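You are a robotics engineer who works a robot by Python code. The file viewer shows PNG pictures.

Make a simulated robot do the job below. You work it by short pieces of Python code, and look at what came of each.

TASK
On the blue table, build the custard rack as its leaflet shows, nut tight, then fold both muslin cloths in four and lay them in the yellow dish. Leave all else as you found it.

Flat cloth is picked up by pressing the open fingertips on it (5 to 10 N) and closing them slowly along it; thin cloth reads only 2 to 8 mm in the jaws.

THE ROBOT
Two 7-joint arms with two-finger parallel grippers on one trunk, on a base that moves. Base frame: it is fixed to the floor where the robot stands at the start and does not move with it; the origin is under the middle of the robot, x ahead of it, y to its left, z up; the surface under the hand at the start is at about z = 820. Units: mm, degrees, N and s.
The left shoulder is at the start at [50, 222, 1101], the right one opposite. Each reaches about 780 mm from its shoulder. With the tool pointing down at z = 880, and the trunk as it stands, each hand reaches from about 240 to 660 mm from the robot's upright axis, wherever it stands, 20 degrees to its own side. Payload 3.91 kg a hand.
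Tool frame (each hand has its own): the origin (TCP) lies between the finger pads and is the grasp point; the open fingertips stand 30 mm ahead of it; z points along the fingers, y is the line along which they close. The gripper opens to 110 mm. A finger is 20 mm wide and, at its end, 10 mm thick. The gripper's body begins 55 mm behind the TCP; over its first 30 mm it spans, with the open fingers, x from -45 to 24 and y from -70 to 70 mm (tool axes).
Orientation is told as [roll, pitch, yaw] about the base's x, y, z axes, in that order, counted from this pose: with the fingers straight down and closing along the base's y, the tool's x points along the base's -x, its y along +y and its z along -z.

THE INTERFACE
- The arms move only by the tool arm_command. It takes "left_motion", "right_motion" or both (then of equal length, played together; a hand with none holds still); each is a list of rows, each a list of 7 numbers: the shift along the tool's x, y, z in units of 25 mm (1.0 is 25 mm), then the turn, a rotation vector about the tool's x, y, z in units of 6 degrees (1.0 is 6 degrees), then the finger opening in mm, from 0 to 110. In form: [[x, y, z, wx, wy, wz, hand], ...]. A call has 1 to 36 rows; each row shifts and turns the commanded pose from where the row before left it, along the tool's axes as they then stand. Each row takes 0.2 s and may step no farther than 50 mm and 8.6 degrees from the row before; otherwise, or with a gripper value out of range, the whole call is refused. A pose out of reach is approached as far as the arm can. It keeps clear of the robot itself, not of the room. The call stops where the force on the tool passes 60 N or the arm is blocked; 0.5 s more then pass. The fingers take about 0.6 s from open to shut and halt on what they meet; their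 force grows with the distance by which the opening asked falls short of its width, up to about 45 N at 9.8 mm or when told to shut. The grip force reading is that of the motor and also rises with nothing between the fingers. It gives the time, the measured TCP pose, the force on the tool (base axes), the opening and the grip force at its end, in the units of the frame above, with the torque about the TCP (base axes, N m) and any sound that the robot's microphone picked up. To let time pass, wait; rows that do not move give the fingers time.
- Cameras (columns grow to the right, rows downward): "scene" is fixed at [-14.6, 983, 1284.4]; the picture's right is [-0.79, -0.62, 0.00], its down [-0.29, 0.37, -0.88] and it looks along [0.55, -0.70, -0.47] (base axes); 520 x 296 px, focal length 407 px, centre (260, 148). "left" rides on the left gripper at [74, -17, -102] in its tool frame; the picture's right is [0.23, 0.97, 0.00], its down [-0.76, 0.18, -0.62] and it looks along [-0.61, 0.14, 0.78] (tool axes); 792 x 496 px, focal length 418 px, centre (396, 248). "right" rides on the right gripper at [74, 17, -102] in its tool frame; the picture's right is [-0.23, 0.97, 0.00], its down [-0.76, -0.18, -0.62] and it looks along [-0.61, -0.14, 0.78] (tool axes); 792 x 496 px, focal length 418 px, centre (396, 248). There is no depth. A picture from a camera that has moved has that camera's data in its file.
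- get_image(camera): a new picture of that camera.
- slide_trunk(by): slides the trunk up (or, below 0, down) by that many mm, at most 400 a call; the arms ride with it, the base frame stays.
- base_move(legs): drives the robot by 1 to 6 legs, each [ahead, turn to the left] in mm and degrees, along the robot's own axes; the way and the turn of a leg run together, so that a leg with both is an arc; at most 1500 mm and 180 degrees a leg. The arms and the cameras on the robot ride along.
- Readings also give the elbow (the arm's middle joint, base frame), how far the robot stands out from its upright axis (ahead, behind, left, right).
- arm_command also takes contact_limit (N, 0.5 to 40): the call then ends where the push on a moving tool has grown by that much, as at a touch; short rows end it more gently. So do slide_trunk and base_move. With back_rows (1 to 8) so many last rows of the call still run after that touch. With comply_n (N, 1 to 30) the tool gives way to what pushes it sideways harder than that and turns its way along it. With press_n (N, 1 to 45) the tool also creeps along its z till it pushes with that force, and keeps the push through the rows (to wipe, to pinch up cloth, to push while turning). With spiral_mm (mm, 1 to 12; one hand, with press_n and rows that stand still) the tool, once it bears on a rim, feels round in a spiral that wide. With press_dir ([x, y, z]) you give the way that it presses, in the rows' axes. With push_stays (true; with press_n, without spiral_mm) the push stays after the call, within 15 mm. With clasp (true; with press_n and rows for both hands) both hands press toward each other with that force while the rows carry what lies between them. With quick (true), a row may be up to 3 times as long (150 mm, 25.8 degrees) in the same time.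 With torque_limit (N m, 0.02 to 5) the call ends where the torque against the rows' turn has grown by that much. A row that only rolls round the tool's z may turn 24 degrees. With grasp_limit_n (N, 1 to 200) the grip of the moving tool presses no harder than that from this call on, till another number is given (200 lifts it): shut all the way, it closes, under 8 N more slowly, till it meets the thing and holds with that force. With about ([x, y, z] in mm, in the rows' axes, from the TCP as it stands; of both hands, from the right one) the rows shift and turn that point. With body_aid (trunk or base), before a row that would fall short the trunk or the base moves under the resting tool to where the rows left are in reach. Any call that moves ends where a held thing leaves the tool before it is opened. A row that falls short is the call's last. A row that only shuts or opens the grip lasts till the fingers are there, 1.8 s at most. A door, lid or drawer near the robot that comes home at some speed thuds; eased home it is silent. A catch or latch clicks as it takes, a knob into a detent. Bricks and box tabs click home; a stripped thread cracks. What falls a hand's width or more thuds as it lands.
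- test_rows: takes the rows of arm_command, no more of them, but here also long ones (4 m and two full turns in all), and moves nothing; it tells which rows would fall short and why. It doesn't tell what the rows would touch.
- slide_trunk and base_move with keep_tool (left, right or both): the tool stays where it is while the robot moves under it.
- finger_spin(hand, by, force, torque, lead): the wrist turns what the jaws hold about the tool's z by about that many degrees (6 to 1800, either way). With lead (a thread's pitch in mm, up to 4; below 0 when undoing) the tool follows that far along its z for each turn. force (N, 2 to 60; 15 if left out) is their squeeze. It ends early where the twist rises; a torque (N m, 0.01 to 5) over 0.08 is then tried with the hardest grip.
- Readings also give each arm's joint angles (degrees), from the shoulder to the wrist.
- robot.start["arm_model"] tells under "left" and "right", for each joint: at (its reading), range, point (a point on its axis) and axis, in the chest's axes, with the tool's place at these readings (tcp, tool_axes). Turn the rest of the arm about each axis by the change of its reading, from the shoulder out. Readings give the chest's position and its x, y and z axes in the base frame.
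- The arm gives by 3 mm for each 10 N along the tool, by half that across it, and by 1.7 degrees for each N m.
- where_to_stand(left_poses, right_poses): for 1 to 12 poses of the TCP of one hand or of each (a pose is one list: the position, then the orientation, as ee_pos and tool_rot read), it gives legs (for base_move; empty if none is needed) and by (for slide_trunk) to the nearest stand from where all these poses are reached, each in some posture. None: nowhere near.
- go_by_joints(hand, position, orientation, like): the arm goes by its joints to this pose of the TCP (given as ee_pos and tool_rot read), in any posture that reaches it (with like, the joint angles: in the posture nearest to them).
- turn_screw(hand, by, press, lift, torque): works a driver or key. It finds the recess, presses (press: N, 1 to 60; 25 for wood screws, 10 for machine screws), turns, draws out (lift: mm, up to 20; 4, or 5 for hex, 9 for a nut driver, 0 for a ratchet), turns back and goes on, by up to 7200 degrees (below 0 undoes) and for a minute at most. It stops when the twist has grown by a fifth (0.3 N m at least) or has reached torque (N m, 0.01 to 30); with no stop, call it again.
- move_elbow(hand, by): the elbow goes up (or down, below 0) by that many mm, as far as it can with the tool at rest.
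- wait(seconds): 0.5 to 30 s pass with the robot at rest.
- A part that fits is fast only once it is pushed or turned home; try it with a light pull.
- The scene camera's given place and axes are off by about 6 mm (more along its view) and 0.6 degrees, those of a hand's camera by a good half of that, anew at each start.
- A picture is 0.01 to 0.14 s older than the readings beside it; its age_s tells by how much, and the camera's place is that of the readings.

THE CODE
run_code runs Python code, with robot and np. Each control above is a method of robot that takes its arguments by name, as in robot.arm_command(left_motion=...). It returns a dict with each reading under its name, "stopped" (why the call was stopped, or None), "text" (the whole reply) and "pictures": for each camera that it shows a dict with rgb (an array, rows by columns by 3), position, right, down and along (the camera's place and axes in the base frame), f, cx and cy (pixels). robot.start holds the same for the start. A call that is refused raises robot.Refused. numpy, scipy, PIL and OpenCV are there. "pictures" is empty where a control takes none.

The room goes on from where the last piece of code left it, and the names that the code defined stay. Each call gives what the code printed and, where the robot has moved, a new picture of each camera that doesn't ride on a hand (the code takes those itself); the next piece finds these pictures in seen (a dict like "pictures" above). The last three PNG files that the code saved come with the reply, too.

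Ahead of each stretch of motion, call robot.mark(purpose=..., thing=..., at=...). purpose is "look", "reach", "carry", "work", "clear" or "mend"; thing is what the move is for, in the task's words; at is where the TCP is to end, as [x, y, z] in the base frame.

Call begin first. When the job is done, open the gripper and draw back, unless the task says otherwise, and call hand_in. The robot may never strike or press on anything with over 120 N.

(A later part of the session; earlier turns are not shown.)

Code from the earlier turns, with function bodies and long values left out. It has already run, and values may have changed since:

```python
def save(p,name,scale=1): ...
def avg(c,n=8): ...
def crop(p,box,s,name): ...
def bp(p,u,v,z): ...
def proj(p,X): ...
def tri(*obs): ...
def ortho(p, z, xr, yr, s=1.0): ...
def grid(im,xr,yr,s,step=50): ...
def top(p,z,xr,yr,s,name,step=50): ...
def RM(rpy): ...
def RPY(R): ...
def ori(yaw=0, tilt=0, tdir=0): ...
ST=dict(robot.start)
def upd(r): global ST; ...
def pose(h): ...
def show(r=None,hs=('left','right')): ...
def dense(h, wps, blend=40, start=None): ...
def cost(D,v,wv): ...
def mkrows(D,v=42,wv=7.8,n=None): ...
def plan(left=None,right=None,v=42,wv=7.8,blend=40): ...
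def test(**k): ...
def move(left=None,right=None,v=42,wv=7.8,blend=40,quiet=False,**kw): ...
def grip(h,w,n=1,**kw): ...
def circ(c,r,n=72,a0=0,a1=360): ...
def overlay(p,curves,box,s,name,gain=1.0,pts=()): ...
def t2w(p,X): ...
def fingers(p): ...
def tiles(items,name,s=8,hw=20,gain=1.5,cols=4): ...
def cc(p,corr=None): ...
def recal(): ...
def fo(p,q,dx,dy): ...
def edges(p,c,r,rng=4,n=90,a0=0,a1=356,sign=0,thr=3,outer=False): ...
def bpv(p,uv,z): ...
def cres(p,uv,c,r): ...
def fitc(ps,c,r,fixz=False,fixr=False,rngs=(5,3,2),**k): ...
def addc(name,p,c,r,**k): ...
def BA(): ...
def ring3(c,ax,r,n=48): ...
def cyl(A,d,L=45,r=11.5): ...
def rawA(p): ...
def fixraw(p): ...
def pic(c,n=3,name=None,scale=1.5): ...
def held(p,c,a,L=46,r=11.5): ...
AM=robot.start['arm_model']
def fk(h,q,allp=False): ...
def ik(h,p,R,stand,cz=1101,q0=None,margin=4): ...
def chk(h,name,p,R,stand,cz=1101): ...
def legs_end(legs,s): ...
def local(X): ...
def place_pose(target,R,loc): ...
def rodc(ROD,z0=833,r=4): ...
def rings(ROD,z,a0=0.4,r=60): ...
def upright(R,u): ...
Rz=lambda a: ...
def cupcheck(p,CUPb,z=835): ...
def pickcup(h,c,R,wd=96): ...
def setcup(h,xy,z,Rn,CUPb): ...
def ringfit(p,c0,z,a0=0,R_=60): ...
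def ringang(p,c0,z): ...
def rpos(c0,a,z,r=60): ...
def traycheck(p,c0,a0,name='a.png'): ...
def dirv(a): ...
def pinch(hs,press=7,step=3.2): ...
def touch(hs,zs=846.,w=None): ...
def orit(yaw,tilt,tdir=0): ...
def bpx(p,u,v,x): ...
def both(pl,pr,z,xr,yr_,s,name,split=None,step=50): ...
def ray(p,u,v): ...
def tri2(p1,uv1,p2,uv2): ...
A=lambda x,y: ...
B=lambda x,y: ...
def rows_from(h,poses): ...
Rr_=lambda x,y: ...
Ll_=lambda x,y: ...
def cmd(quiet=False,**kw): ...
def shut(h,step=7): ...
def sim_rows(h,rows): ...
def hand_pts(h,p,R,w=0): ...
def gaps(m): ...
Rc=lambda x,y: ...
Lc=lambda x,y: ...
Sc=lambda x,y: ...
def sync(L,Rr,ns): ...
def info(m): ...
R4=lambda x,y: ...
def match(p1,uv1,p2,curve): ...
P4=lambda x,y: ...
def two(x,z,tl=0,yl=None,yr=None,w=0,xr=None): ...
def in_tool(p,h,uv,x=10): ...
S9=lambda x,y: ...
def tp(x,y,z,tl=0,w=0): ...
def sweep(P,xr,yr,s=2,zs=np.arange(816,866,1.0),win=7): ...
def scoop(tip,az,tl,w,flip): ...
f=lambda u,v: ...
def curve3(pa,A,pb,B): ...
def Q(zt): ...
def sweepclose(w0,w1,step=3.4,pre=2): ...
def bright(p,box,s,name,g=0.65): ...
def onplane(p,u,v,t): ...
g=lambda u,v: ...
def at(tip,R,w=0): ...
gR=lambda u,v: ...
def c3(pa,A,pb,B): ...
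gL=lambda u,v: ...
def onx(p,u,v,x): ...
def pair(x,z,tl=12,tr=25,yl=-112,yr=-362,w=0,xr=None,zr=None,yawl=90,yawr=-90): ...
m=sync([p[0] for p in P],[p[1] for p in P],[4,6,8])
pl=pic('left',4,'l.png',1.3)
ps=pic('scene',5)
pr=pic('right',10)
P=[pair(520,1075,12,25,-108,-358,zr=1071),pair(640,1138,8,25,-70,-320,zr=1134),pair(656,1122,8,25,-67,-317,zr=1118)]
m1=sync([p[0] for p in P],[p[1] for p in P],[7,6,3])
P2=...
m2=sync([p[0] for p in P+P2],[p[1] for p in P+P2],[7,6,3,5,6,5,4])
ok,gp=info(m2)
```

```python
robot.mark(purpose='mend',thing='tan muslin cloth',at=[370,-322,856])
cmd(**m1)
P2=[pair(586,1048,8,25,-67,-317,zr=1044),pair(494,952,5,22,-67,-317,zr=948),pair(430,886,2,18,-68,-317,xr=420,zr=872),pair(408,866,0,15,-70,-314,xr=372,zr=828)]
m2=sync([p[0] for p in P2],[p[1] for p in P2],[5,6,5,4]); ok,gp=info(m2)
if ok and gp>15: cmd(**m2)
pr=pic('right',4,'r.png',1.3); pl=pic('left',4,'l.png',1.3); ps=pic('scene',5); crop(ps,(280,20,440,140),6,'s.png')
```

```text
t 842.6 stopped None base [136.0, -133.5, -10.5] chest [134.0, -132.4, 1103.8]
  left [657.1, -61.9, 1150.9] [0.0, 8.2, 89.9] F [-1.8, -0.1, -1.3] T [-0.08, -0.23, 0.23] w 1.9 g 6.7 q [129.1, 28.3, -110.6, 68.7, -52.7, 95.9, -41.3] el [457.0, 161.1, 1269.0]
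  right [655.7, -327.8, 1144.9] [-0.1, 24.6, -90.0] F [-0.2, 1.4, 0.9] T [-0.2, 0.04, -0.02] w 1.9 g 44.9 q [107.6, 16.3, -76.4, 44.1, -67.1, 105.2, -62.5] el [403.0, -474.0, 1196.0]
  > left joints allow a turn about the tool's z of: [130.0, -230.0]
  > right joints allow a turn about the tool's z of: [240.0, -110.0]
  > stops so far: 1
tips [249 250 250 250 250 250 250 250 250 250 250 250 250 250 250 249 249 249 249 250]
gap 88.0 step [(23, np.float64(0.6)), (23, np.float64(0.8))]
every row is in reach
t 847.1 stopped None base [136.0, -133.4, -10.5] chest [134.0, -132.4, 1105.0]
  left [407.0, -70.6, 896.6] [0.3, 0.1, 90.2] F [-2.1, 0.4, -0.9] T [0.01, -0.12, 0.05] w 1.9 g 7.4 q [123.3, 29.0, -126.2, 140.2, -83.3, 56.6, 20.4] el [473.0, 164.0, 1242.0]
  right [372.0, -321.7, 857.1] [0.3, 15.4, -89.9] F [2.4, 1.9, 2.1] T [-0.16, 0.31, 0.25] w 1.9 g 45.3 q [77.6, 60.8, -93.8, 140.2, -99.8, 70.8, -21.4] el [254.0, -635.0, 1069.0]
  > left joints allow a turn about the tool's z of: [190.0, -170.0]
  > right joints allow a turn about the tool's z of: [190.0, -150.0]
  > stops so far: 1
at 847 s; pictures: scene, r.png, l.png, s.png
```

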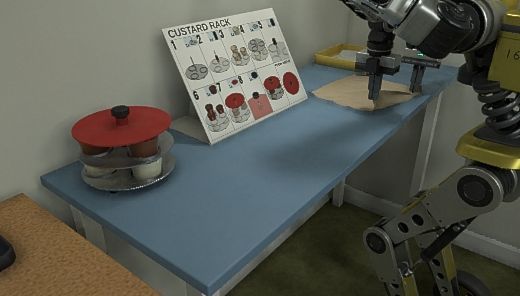

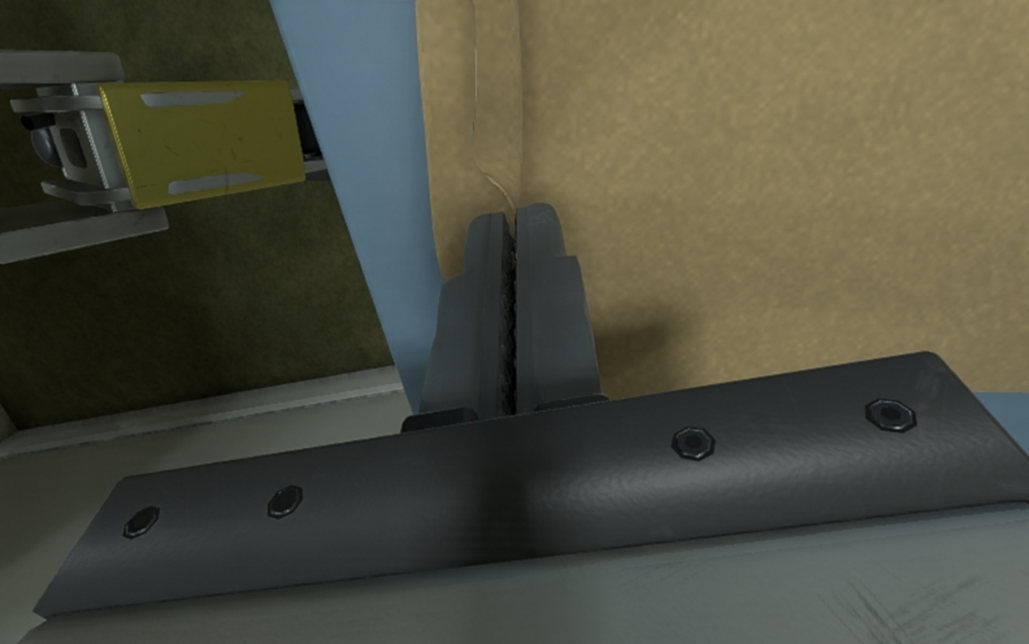

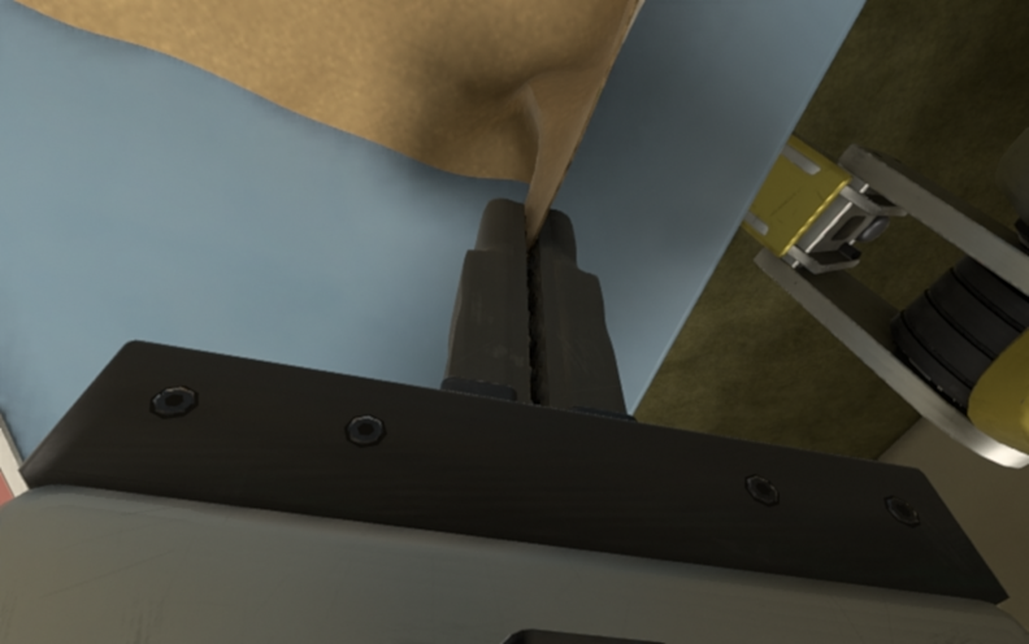

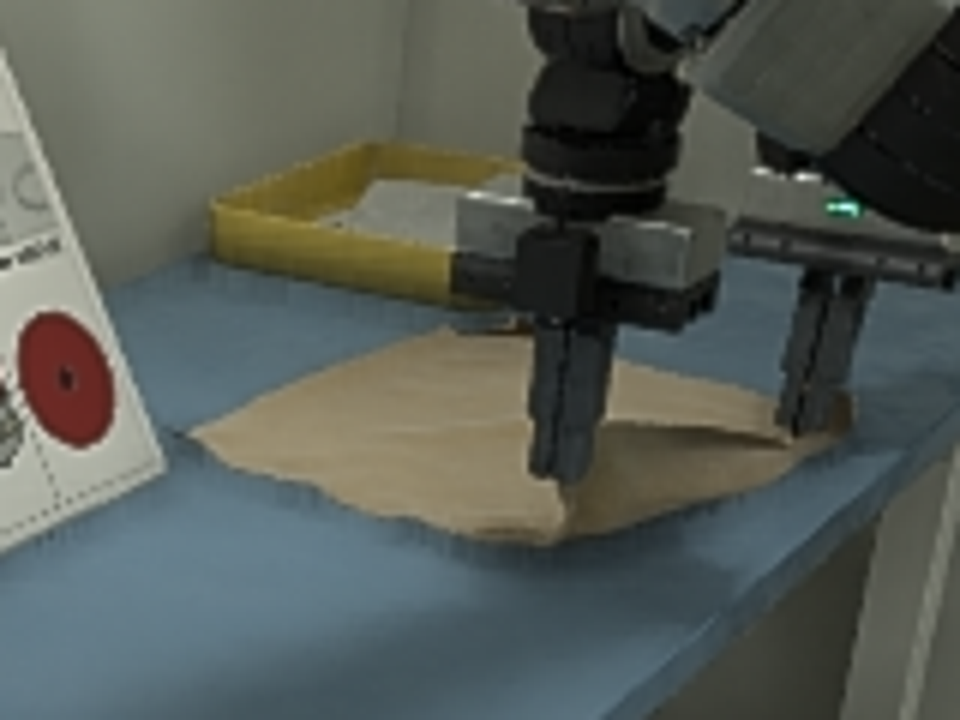

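```python
move(right=[at([354,-309,828],ori(-90,12,90),0)],v=10,quiet=True)
cmd(right_motion=[[0,0,0,0,0,0,10],[0,0,0,0,0,0,20],[0,0,-0.15,0,0,0,24]],quiet=True)
robot.mark(purpose='reach',thing='tan muslin cloth',at=[470,-320,990])
m=plan(None,[at([356,-318,880],ori(-95,10,90),30),at([450,-320,950],ori(-135,0,90),70)],v=36); ok,gp=info(m)
if ok and gp>15: cmd(**m)
pr=pic('right',4,'r.png',1.3); top(pr,821,(310,520),(-420,-200),4,'a.png',step=20); ps=pic('scene',5); crop(ps,(280,20,440,140),6,'s.png')
```

```text
gap 75.0 step [(31, np.float64(7.7))]
right hand would fall short: row 1 (row 1: joint 4 at its end (1 is at the shoulder); short by 11.0 mm and 1.0 degrees; another posture of the arm reaches the last pose; with body_aid the robot looks for a place from which the rows are in reach)
at 850 s; pictures: scene, r.png, a.png, s.png
```

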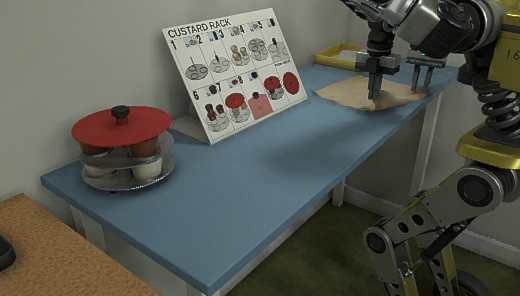

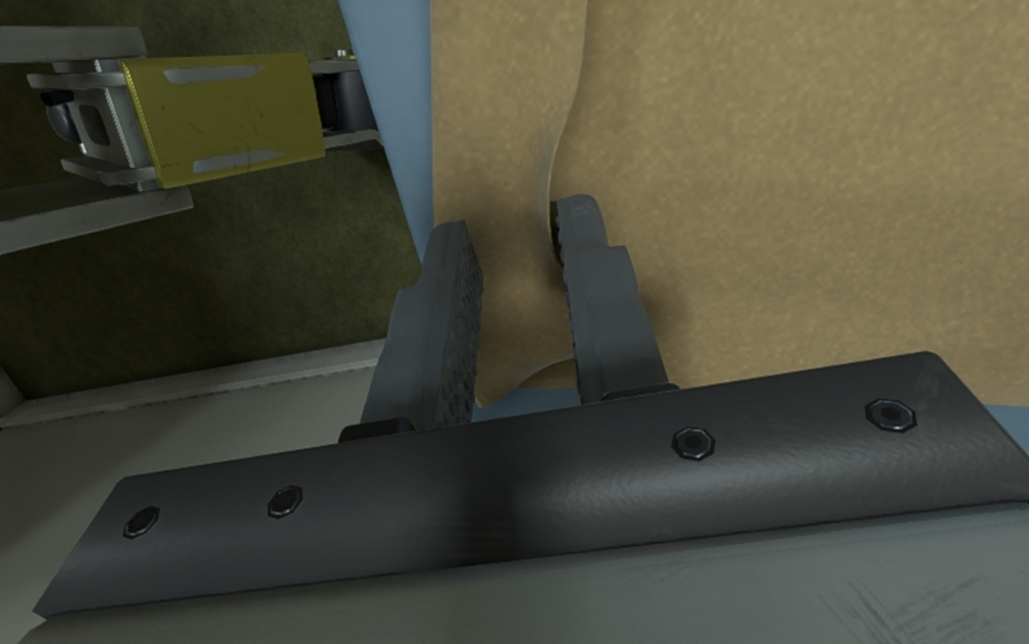

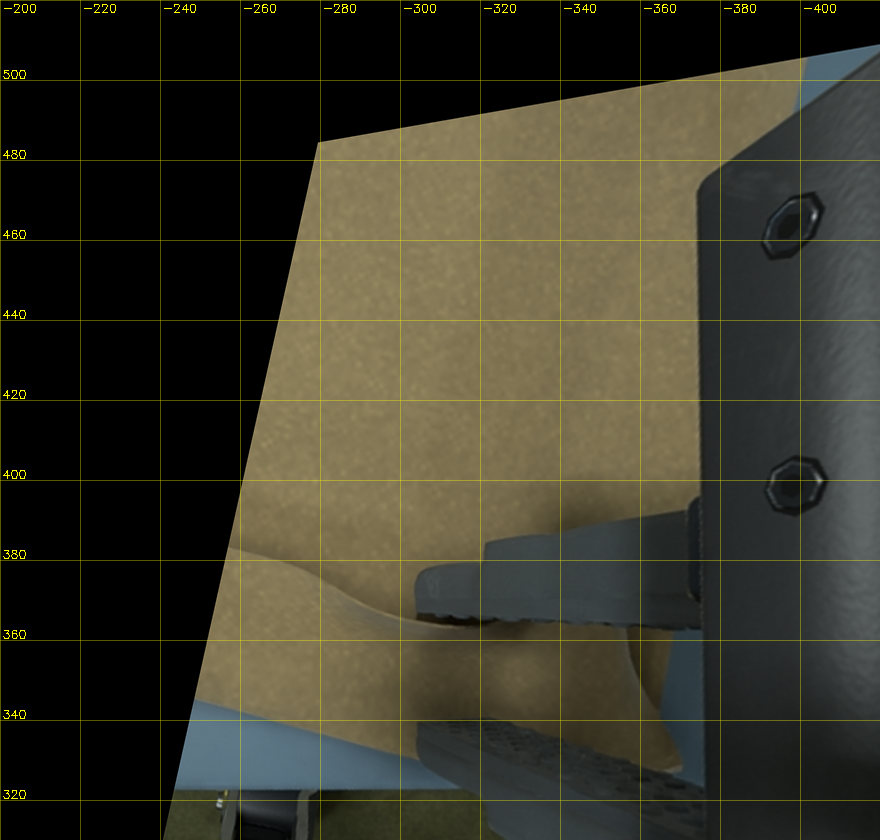

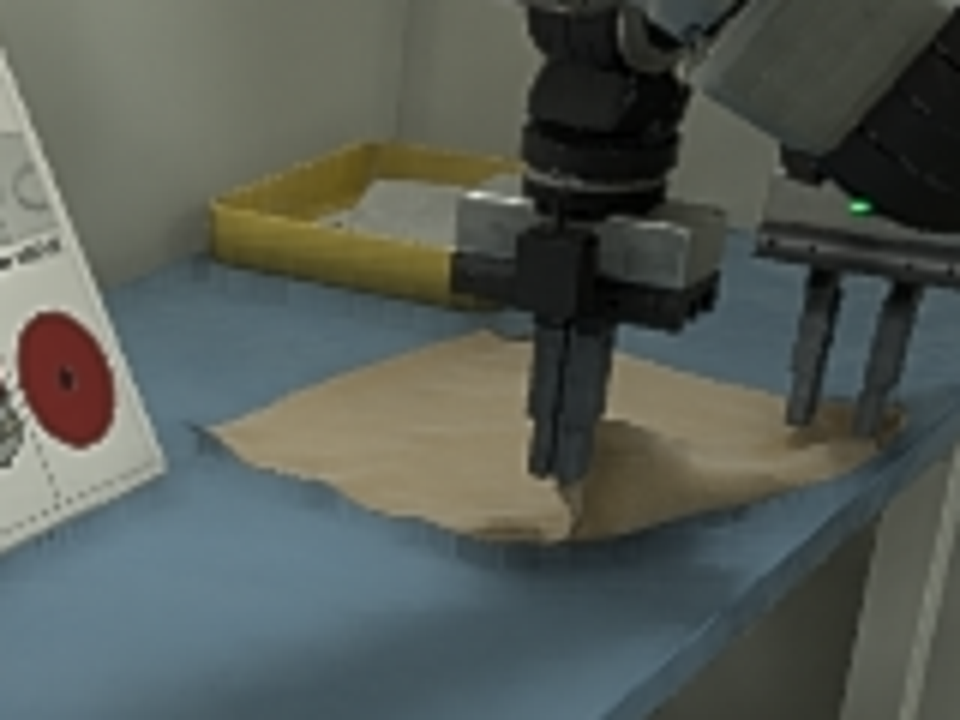

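```python
show(ST,['right'])
for uv in [(210,430),(485,330),(560,543),(905,412)]: print(bp(ps,280+uv[0]/6,20+uv[1]/6,821).round())
m=plan(None,[at([378,-322,872],ori(-95,10,90),30),at([460,-315,975],ori(-125,0,90),70)],v=36); ok,gp=info(m)
if ok and gp>15: cmd(**m)
pr=pic('right',4,'r.png',1.3); top(pr,821,(310,660),(-440,-200),3,'a.png',step=20); ps=pic('scene',5); crop(ps,(280,20,440,140),6,'s.png')
```

```text
t 849.9 stopped None base [136.0, -133.5, -10.5] chest [134.1, -132.3, 1104.9]
  right [354.8, -316.4, 861.1] [-0.2, 12.0, -89.7] F [-0.7, 1.1, -1.4] T [-0.06, -0.07, -0.09] w 23.8 g 0.1 q [78.4, 58.4, -94.1, 143.8, -101.6, 75.2, -15.2] el [266.0, -629.0, 1069.0]
  > right joints allow a turn about the tool's z of: [190.0, -160.0]
  > stops so far: 1
[ 633. -132.  821.]
[ 593. -388.  821.]
[413. -98. 821.]
[ 340. -394.  821.]
gap 74.0 step [(33, np.float64(7.4))]
every row is in reach
t 851.9 stopped None base [136.0, -133.4, -10.5] chest [134.1, -132.4, 1103.1]
  right [459.6, -314.9, 1005.1] [0.3, -0.3, -125.1] F [-0.7, 1.9, -1.4] T [-0.3, -0.03, -0.03] w 69.9 g 0.0 q [101.6, 39.8, -84.1, 118.8, -75.8, 97.7, 15.1] el [344.0, -575.0, 1154.0]
  > right joints allow a turn about the tool's z of: [160.0, -190.0]
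  > stops so far: 1
at 852 s; pictures: scene, r.png, a.png, s.png
```

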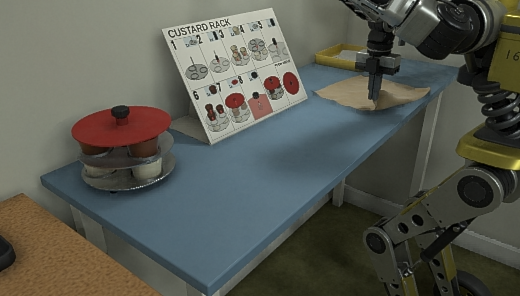

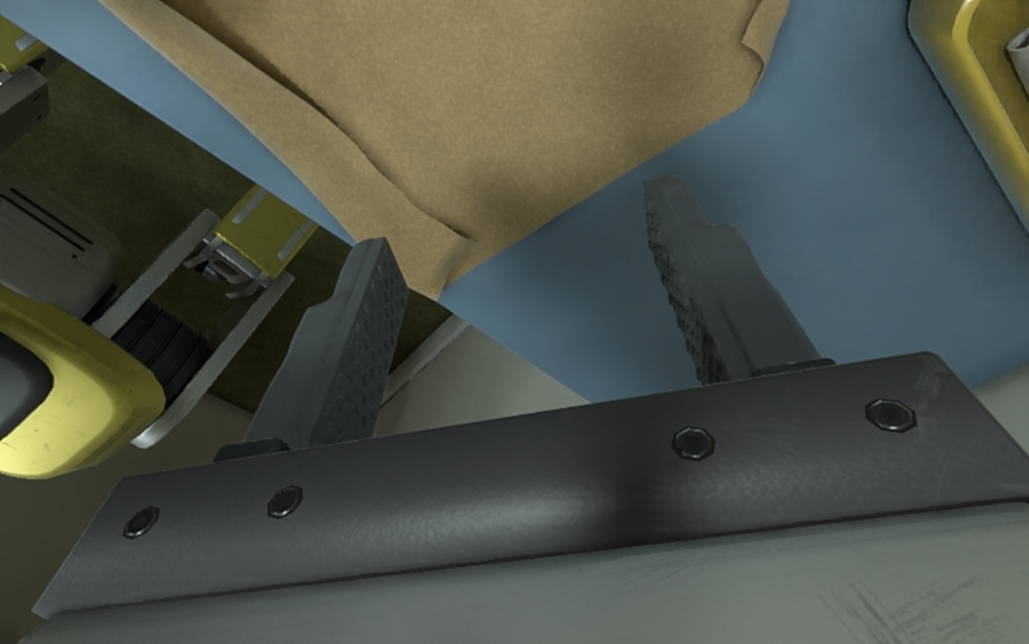

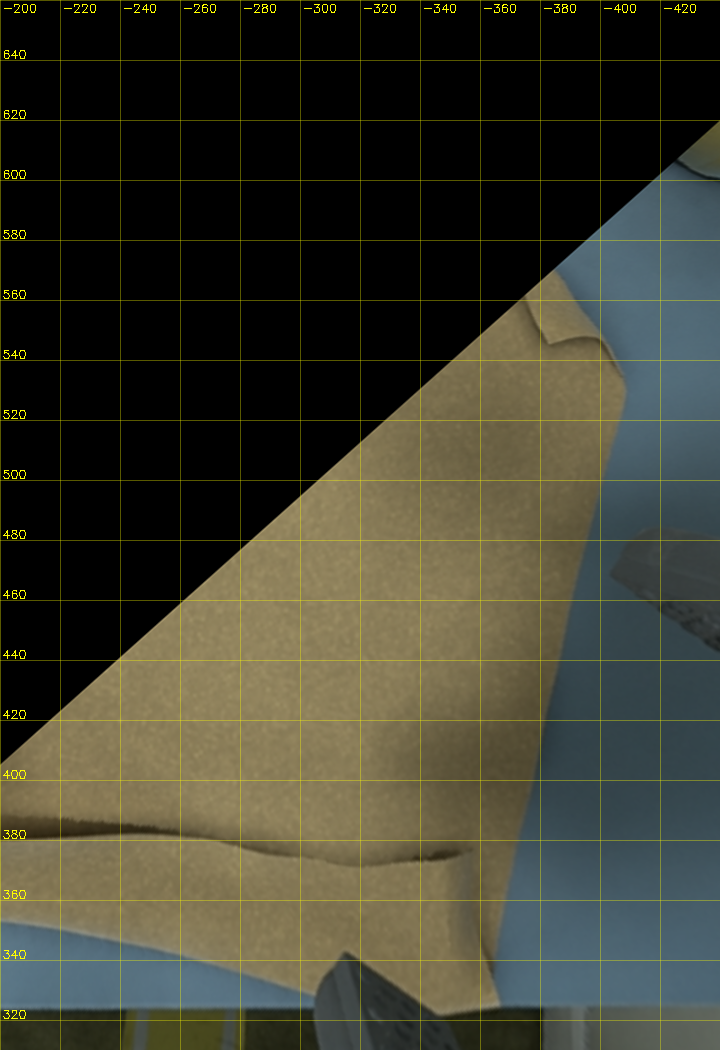

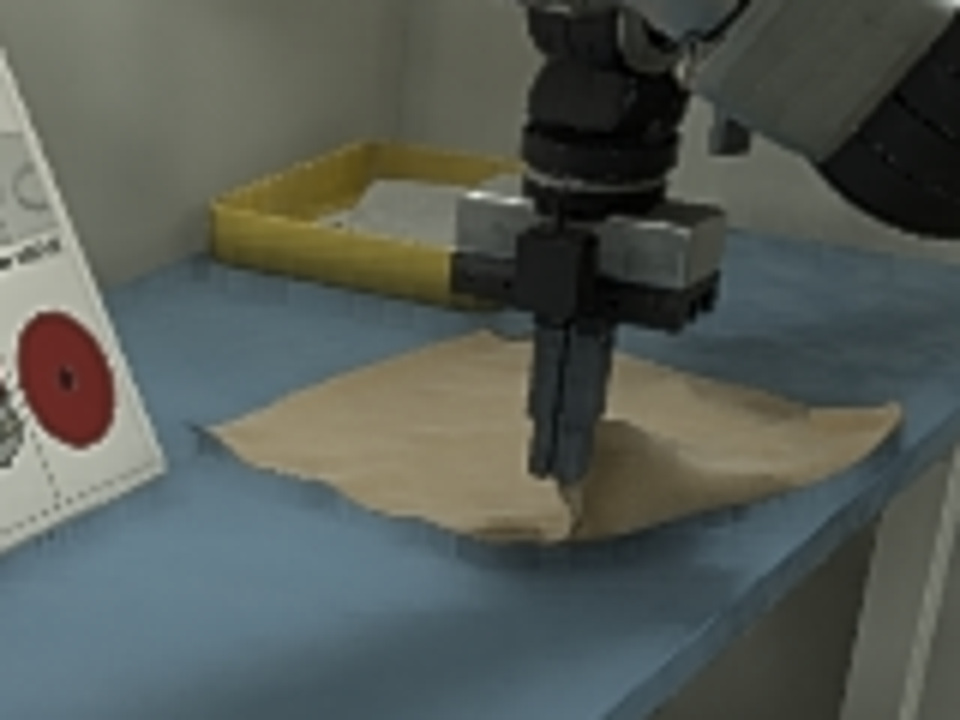

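```python
robot.mark(purpose='mend',thing='tan muslin cloth',at=[535,-365,853])
RD=ori(-147,3,-57)
m=plan(None,[at([533,-362,865],RD,8)],v=36); ok,gp=info(m)
if ok and gp>15: cmd(**m)
prA=pr
pr=pic('right',6,'r.png',1.3); top(pr,826,(480,640),(-450,-300),6,'a.png',step=20)
```

```text
gap 95.0 step [(30, np.float64(4.7))]
every row is in reach
t 853.5 stopped None base [136.0, -133.4, -10.5] chest [134.0, -132.4, 1102.6]
  right [532.0, -360.3, 894.4] [2.8, 0.0, -147.0] F [0.0, 1.5, 0.8] T [-0.09, 0.18, 0.16] w 7.8 g 0.0 q [91.2, 40.2, -95.0, 106.0, -92.9, 86.8, 22.5] el [347.0, -577.0, 1106.0]
  > right joints allow a turn about the tool's z of: [150.0, -190.0]
  > stops so far: 1
at 853 s; pictures: scene, r.png, a.png
```

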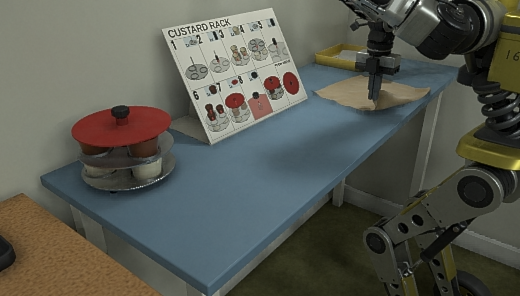

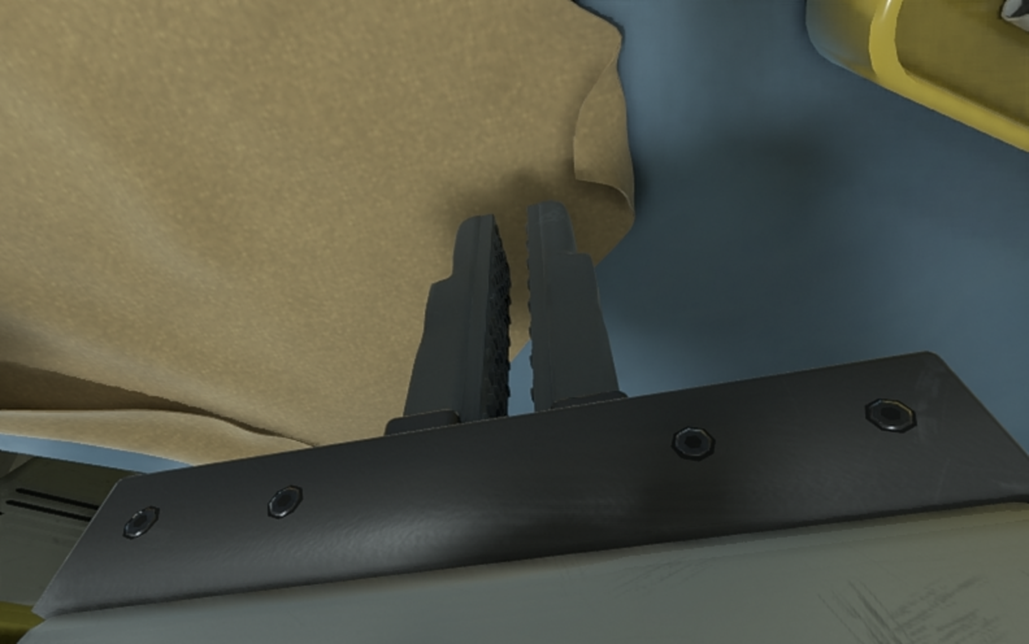

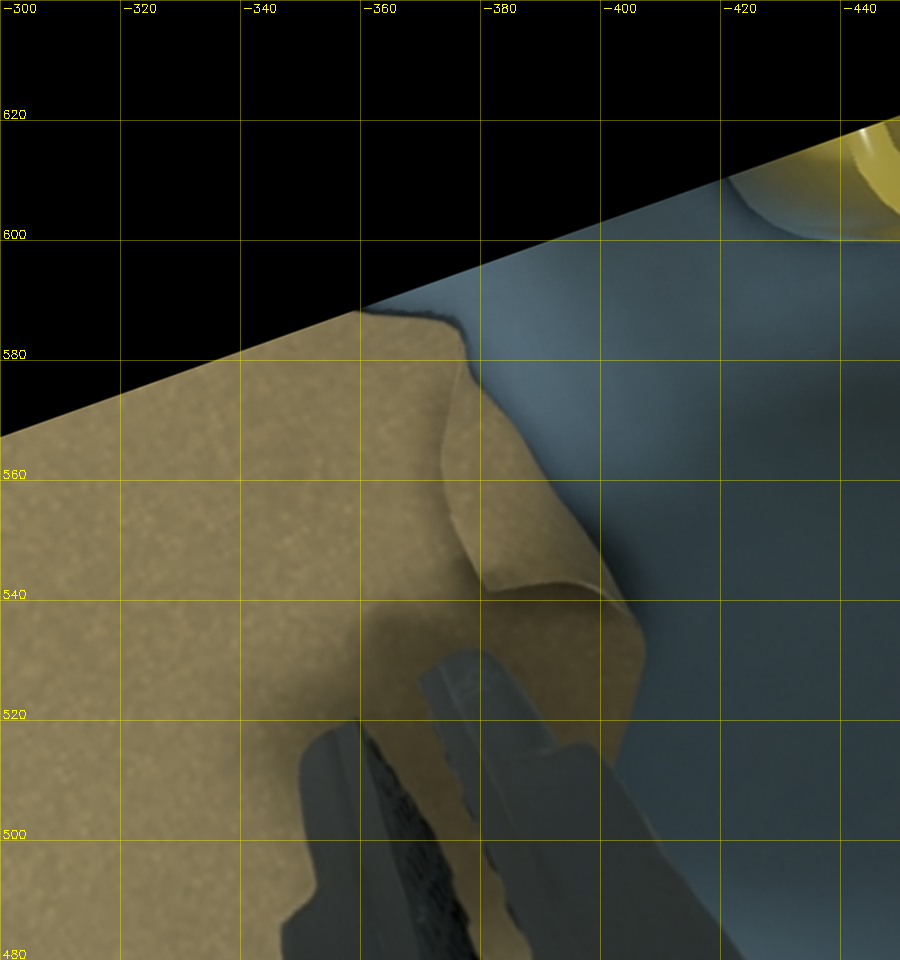

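```python
print(tri((pr,575/1.3,178/1.3),(prA,742/1.3,42/1.3)))
P0=np.array([534.5,-365.5])
move(right=[at([*P0,830],RD,8)],v=14,quiet=True)
r=move(right=[at([*P0,816],RD,8)],v=3,contact_limit=5)
p,R=pose('right'); zt=(p+30*R[:,2])[2]; print('tip z',zt)
Bc=np.array([407,-75.])
poses=[]
for a in np.linspace(0,15,8)[1:]:
    c,s=np.cos(np.radians(a)),np.sin(np.radians(a)); q=Bc+np.array([[c,-s],[s,c]])@(P0-Bc)
    poses.append(at([*q,zt],ori(-147+a,3,-57+a),8.0))
rows=[[0,0,0.004,0,0,0,8.0]]*2+rows_from('right',poses)
print(robot.test_rows(right_motion=rows)['text'][:200])
r=cmd(right_motion=rows,press_n=4)
pr=pic('right',6,'r.png',1.3); ps=pic('scene',5); crop(ps,(280,20,440,140),6,'s.png')
```

```text
(array([ 544.2, -378.3,  832.7]), [np.float64(0.472909028359998), np.float64(0.4729090283602408)])
t 856.2 stopped stopped in row 5 (right hand): the force on the tool changed by as much as was asked; the commanded pose now lies on the row's line, as far along as the tool got base [136.0, -133.4, -10.5] chest [134.1, -132.4, 1102.6]
  right [534.3, -364.3, 851.7] [2.9, 0.0, -146.9] F [-0.3, 1.1, 1.9] T [-0.28, 0.17, 0.1] w 7.8 g 0.0 q [86.6, 40.0, -97.3, 104.4, -97.6, 82.5, 21.8] el [348.0, -577.0, 1086.0]
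  > right joints allow a turn about the tool's z of: [150.0, -190.0]
  > stops so far: 1
  > stopped in row 5 (right hand): the force on the tool changed by as much as was asked; the commanded pose now lies on the row's line, as far along as the tool got
tip z 821.7384192844745
every row is in reach
t 858.5 stopped None base [136.0, -133.4, -10.5] chest [133.8, -132.3, 1102.7]
  right [604.2, -321.8, 851.6] [3.0, -0.2, -132.3] F [-1.1, 0.1, 3.2] T [-0.21, -0.1, 0.08] w 7.8 g 0.1 q [86.1, 25.3, -96.0, 84.4, -95.8, 82.3, 1.8] el [396.0, -517.0, 1082.0]
  > right joints allow a turn about the tool's z of: [170.0, -170.0]
  > stops so far: 1
at 858 s; pictures: scene, r.png, s.png
```

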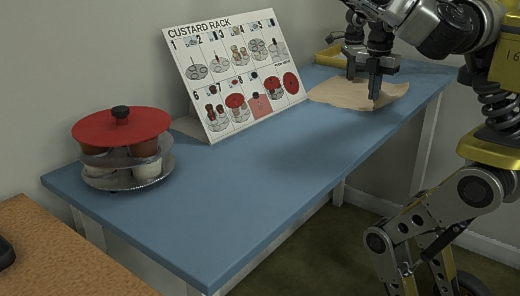

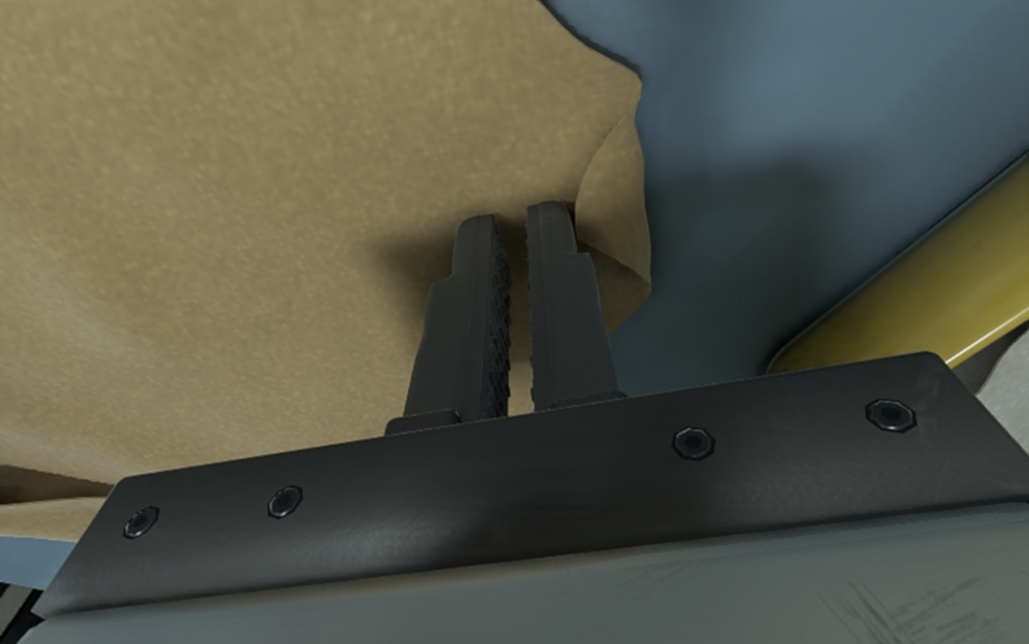

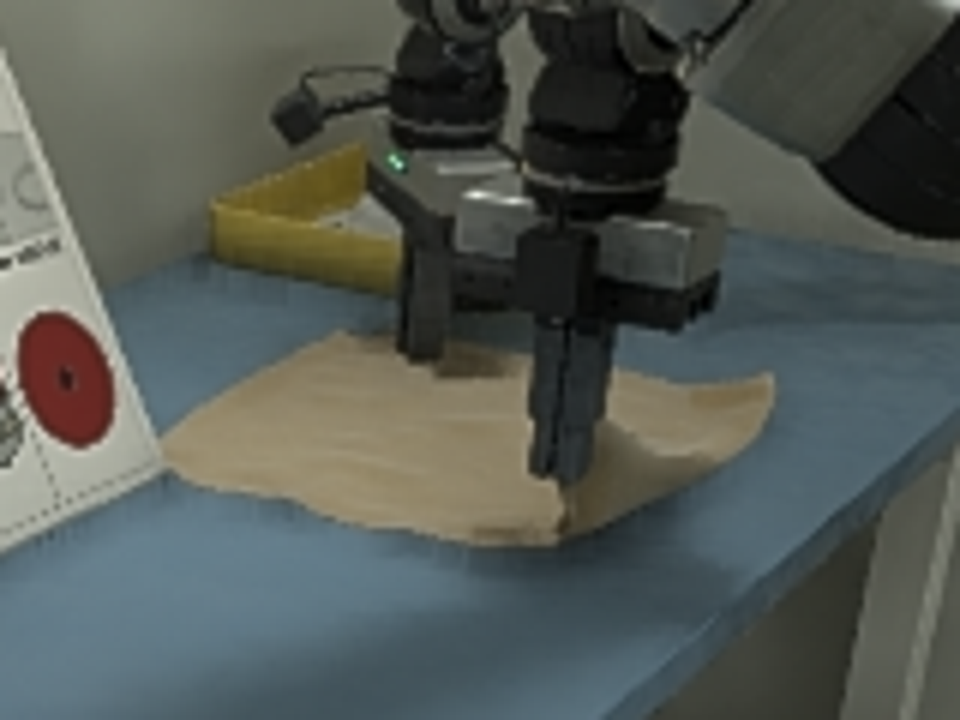

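```python
def spreadopen(w0,w1,step=6.0,sg=1):
    n=int(np.ceil((w1-w0)/step)); d=(w1-w0)/n
    return [[0,sg*d/2/25,0.004,0,0,0,float(w0+d*(i+1))] for i in range(n)]
r=cmd(right_motion=spreadopen(8,62),press_n=5)
pr=pic('right',6,'r.png',1.3)
```

```text
t 860.7 stopped None base [136.0, -133.4, -10.5] chest [133.8, -132.2, 1102.6]
  right [623.7, -338.7, 852.7] [2.7, 0.1, -132.1] F [-1.3, 2.9, 3.4] T [-0.36, 0.28, -0.05] w 61.8 g 0.9 q [86.0, 24.9, -95.4, 78.6, -94.9, 82.1, -3.8] el [397.0, -516.0, 1081.0]
  > right joints allow a turn about the tool's z of: [170.0, -160.0]
  > stops so far: 1
at 861 s; pictures: scene, r.png
```

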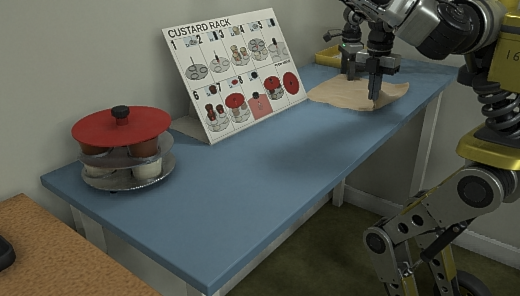

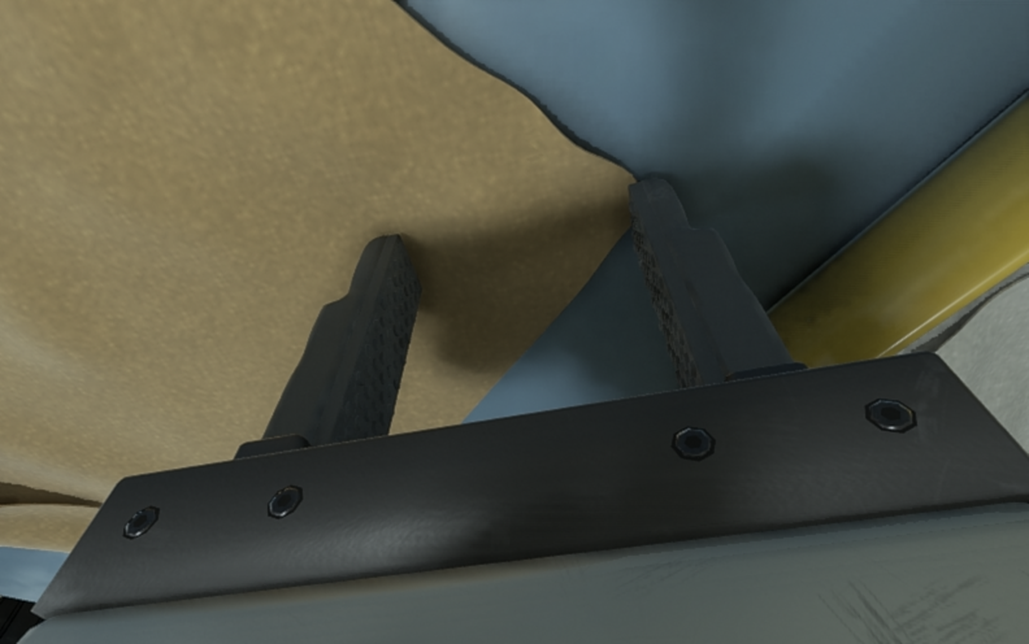

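```python
robot.mark(purpose='mend',thing='tan muslin cloth',at=[475,-335,930])
m=plan(None,[at([622,-337,850],ori(-130,3,-42),62),at([490,-325,925],ori(-92,3,180),10)],v=36); ok,gp=info(m)
if ok and gp>15: cmd(**m)
pr=pic('right',6,'r.png',1.3); top(pr,824,(330,680),(-420,-260),4,'a.png',step=20); ps=pic('scene',5); crop(ps,(280,20,440,140),6,'s.png')
```

```text
gap 80.0 step [(30, np.float64(7.8))]
every row is in reach
t 862.6 stopped None base [136.0, -133.4, -10.5] chest [134.1, -132.3, 1102.6]
  right [491.2, -325.2, 952.3] [-2.7, -0.4, -92.3] F [0.6, 1.5, -0.9] T [-0.22, 0.07, 0.12] w 9.2 g 0.0 q [95.0, 38.7, -88.2, 112.0, -82.3, 94.5, -24.4] el [352.0, -572.0, 1125.0]
  > right joints allow a turn about the tool's z of: [200.0, -140.0]
  > stops so far: 1
at 863 s; pictures: scene, r.png, a.png, s.png
```

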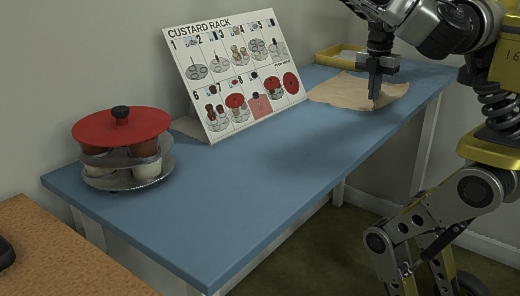

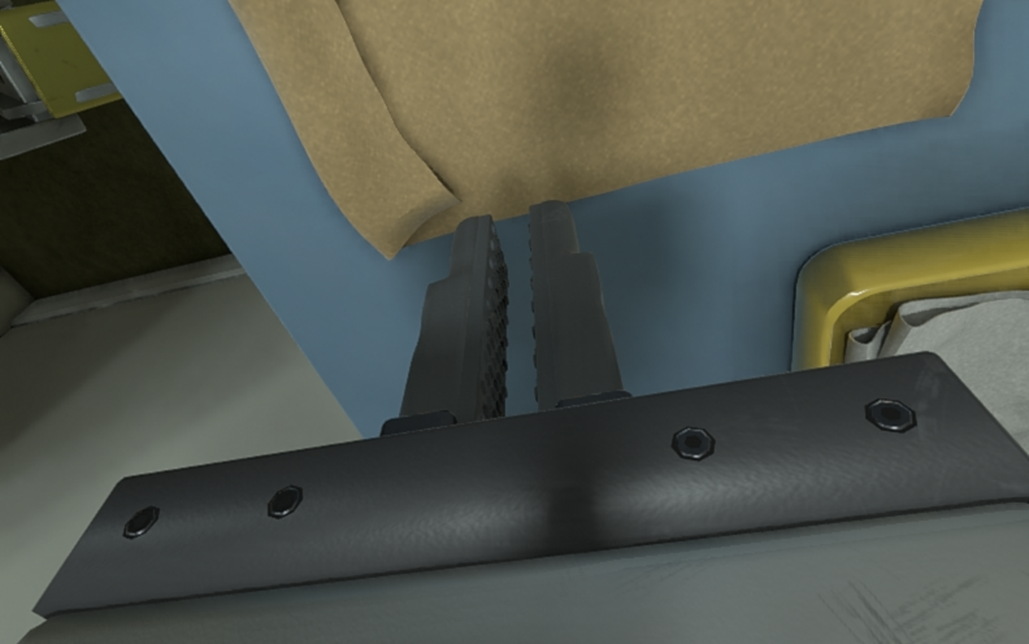

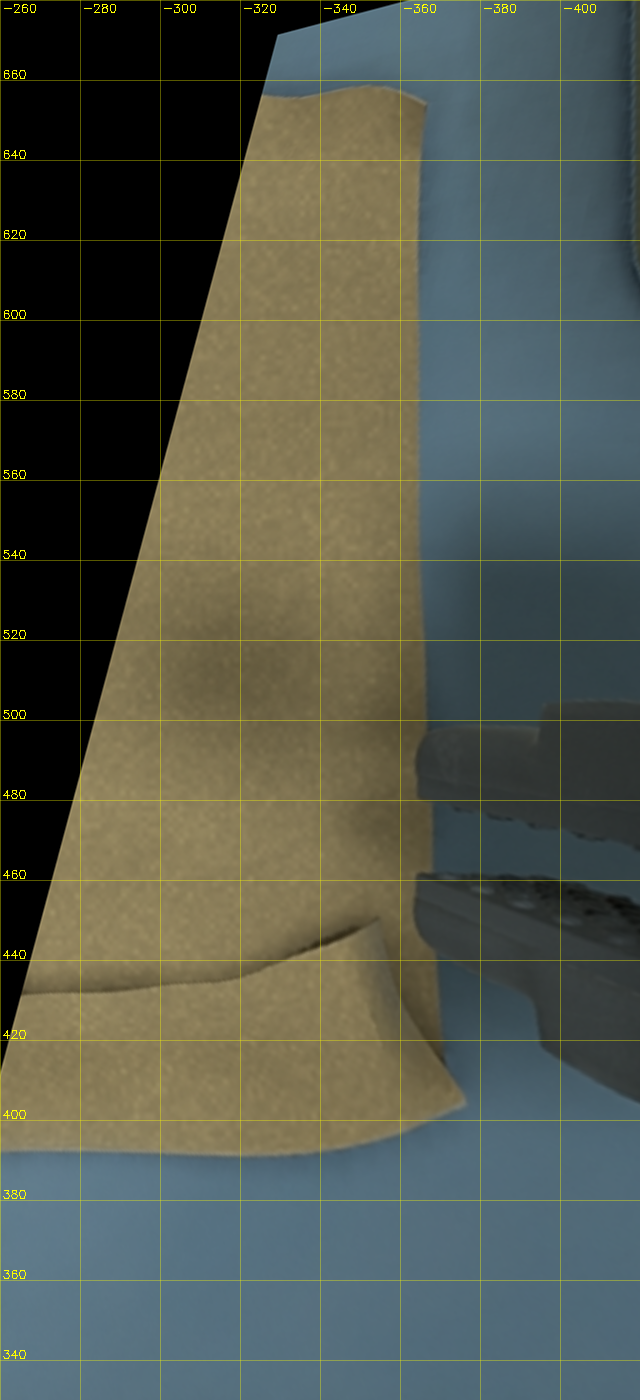

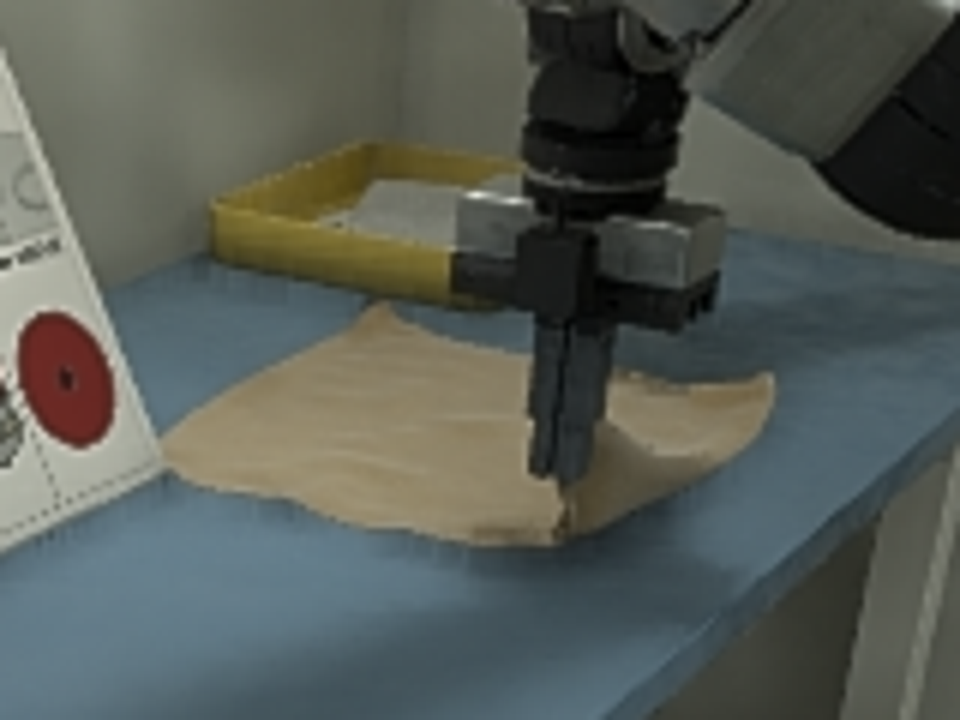

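```python
RF=ori(-90,3,180); P0=[470,-343]
move(right=[at([*P0,850],RF,8),at([*P0,830],RF,8)],v=26,quiet=True)
r=move(right=[at([*P0,816],RF,8)],v=3,contact_limit=5)
rows=[[0,0,0.004,0,0,0,8.0]]+spreadopen(8,108,6.5,-1)
print(robot.test_rows(right_motion=rows)['text'][:200])
r=cmd(right_motion=rows,press_n=5)
pr=pic('right',6,'r.png',1.3); ps=pic('scene',5); crop(ps,(280,20,440,140),6,'s.png')
```

```text
t 865.8 stopped stopped in row 6 (right hand): the force on the tool changed by as much as was asked; the commanded pose now lies on the row's line, as far along as the tool got base [136.0, -133.4, -10.5] chest [134.0, -132.3, 1102.1]
  right [472.5, -342.1, 851.8] [-2.9, -0.2, -90.0] F [0.3, 2.5, 1.9] T [-0.53, -0.06, 0.16] w 9.2 g 0.0 q [84.9, 43.1, -96.2, 115.9, -95.1, 84.4, -27.2] el [335.0, -587.0, 1080.0]
  > right joints allow a turn about the tool's z of: [200.0, -140.0]
  > stops so far: 1
  > stopped in row 6 (right hand): the force on the tool changed by as much as was asked; the commanded pose now lies on the row's line, as far along as the tool got
every row is in reach
t 869.6 stopped None base [136.0, -133.5, -10.5] chest [133.9, -132.2, 1102.2]
  right [423.5, -342.5, 853.3] [-2.0, 0.1, -89.9] F [1.6, 1.5, 5.2] T [-0.02, -0.21, 0.28] w 107.7 g 0.3 q [84.1, 48.4, -96.7, 127.8, -98.0, 84.4, -20.6] el [313.0, -604.0, 1078.0]
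  > right joints allow a turn about the tool's z of: [190.0, -150.0]
  > stops so far: 1
at 870 s; pictures: scene, r.png, s.png
```

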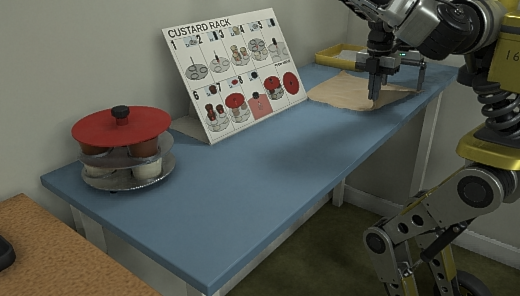

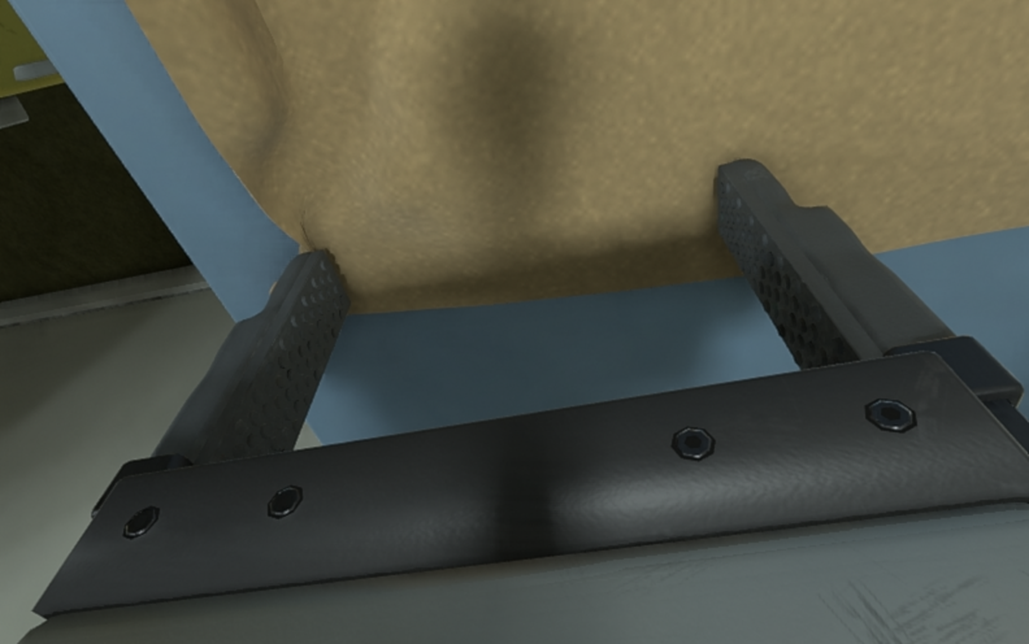

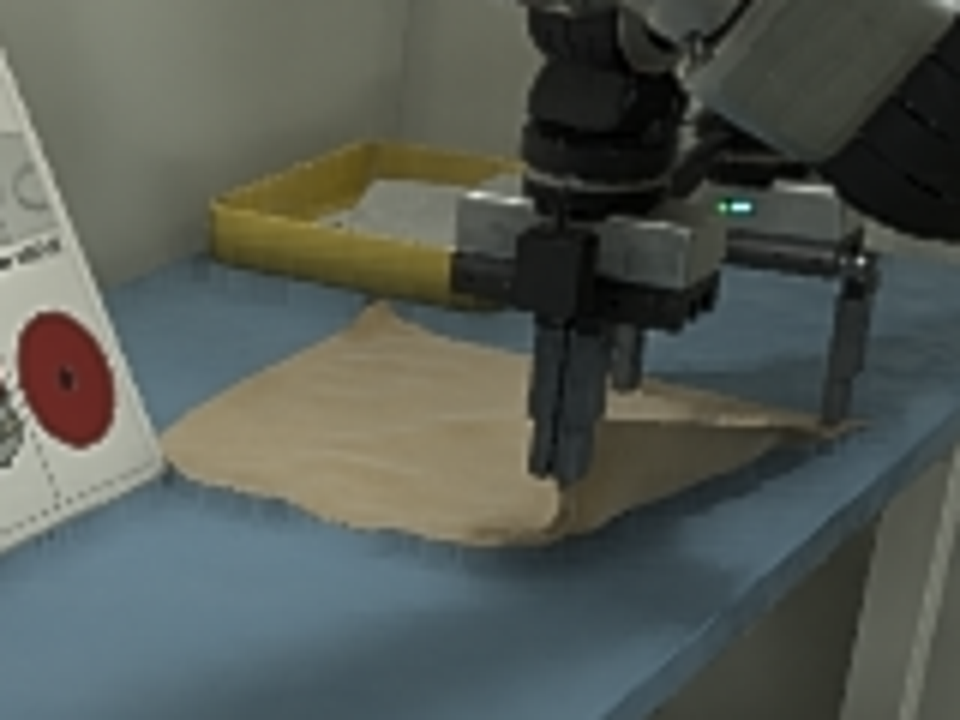

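```python
ps=pic('scene',12); crop(ps,(385,70,440,105),16,'s.png')
for z in (821,825,830): print(z,bp(ps,280+868/6,20+425/6,z).round(), bp(pr,272/1.3,287/1.3,z).round())
top(pr,823,(320,480),(-400,-250),6,'a.png',step=20)
pl=pic('left',4,'l.png',1.3)
```

```text
821 [ 350. -360.  821.] [ 344. -344.  821.]
825 [ 347. -348.  825.] [ 347. -342.  825.]
830 [ 343. -334.  830.] [ 351. -339.  830.]
at 870 s; pictures: s.png, a.png, l.png
```

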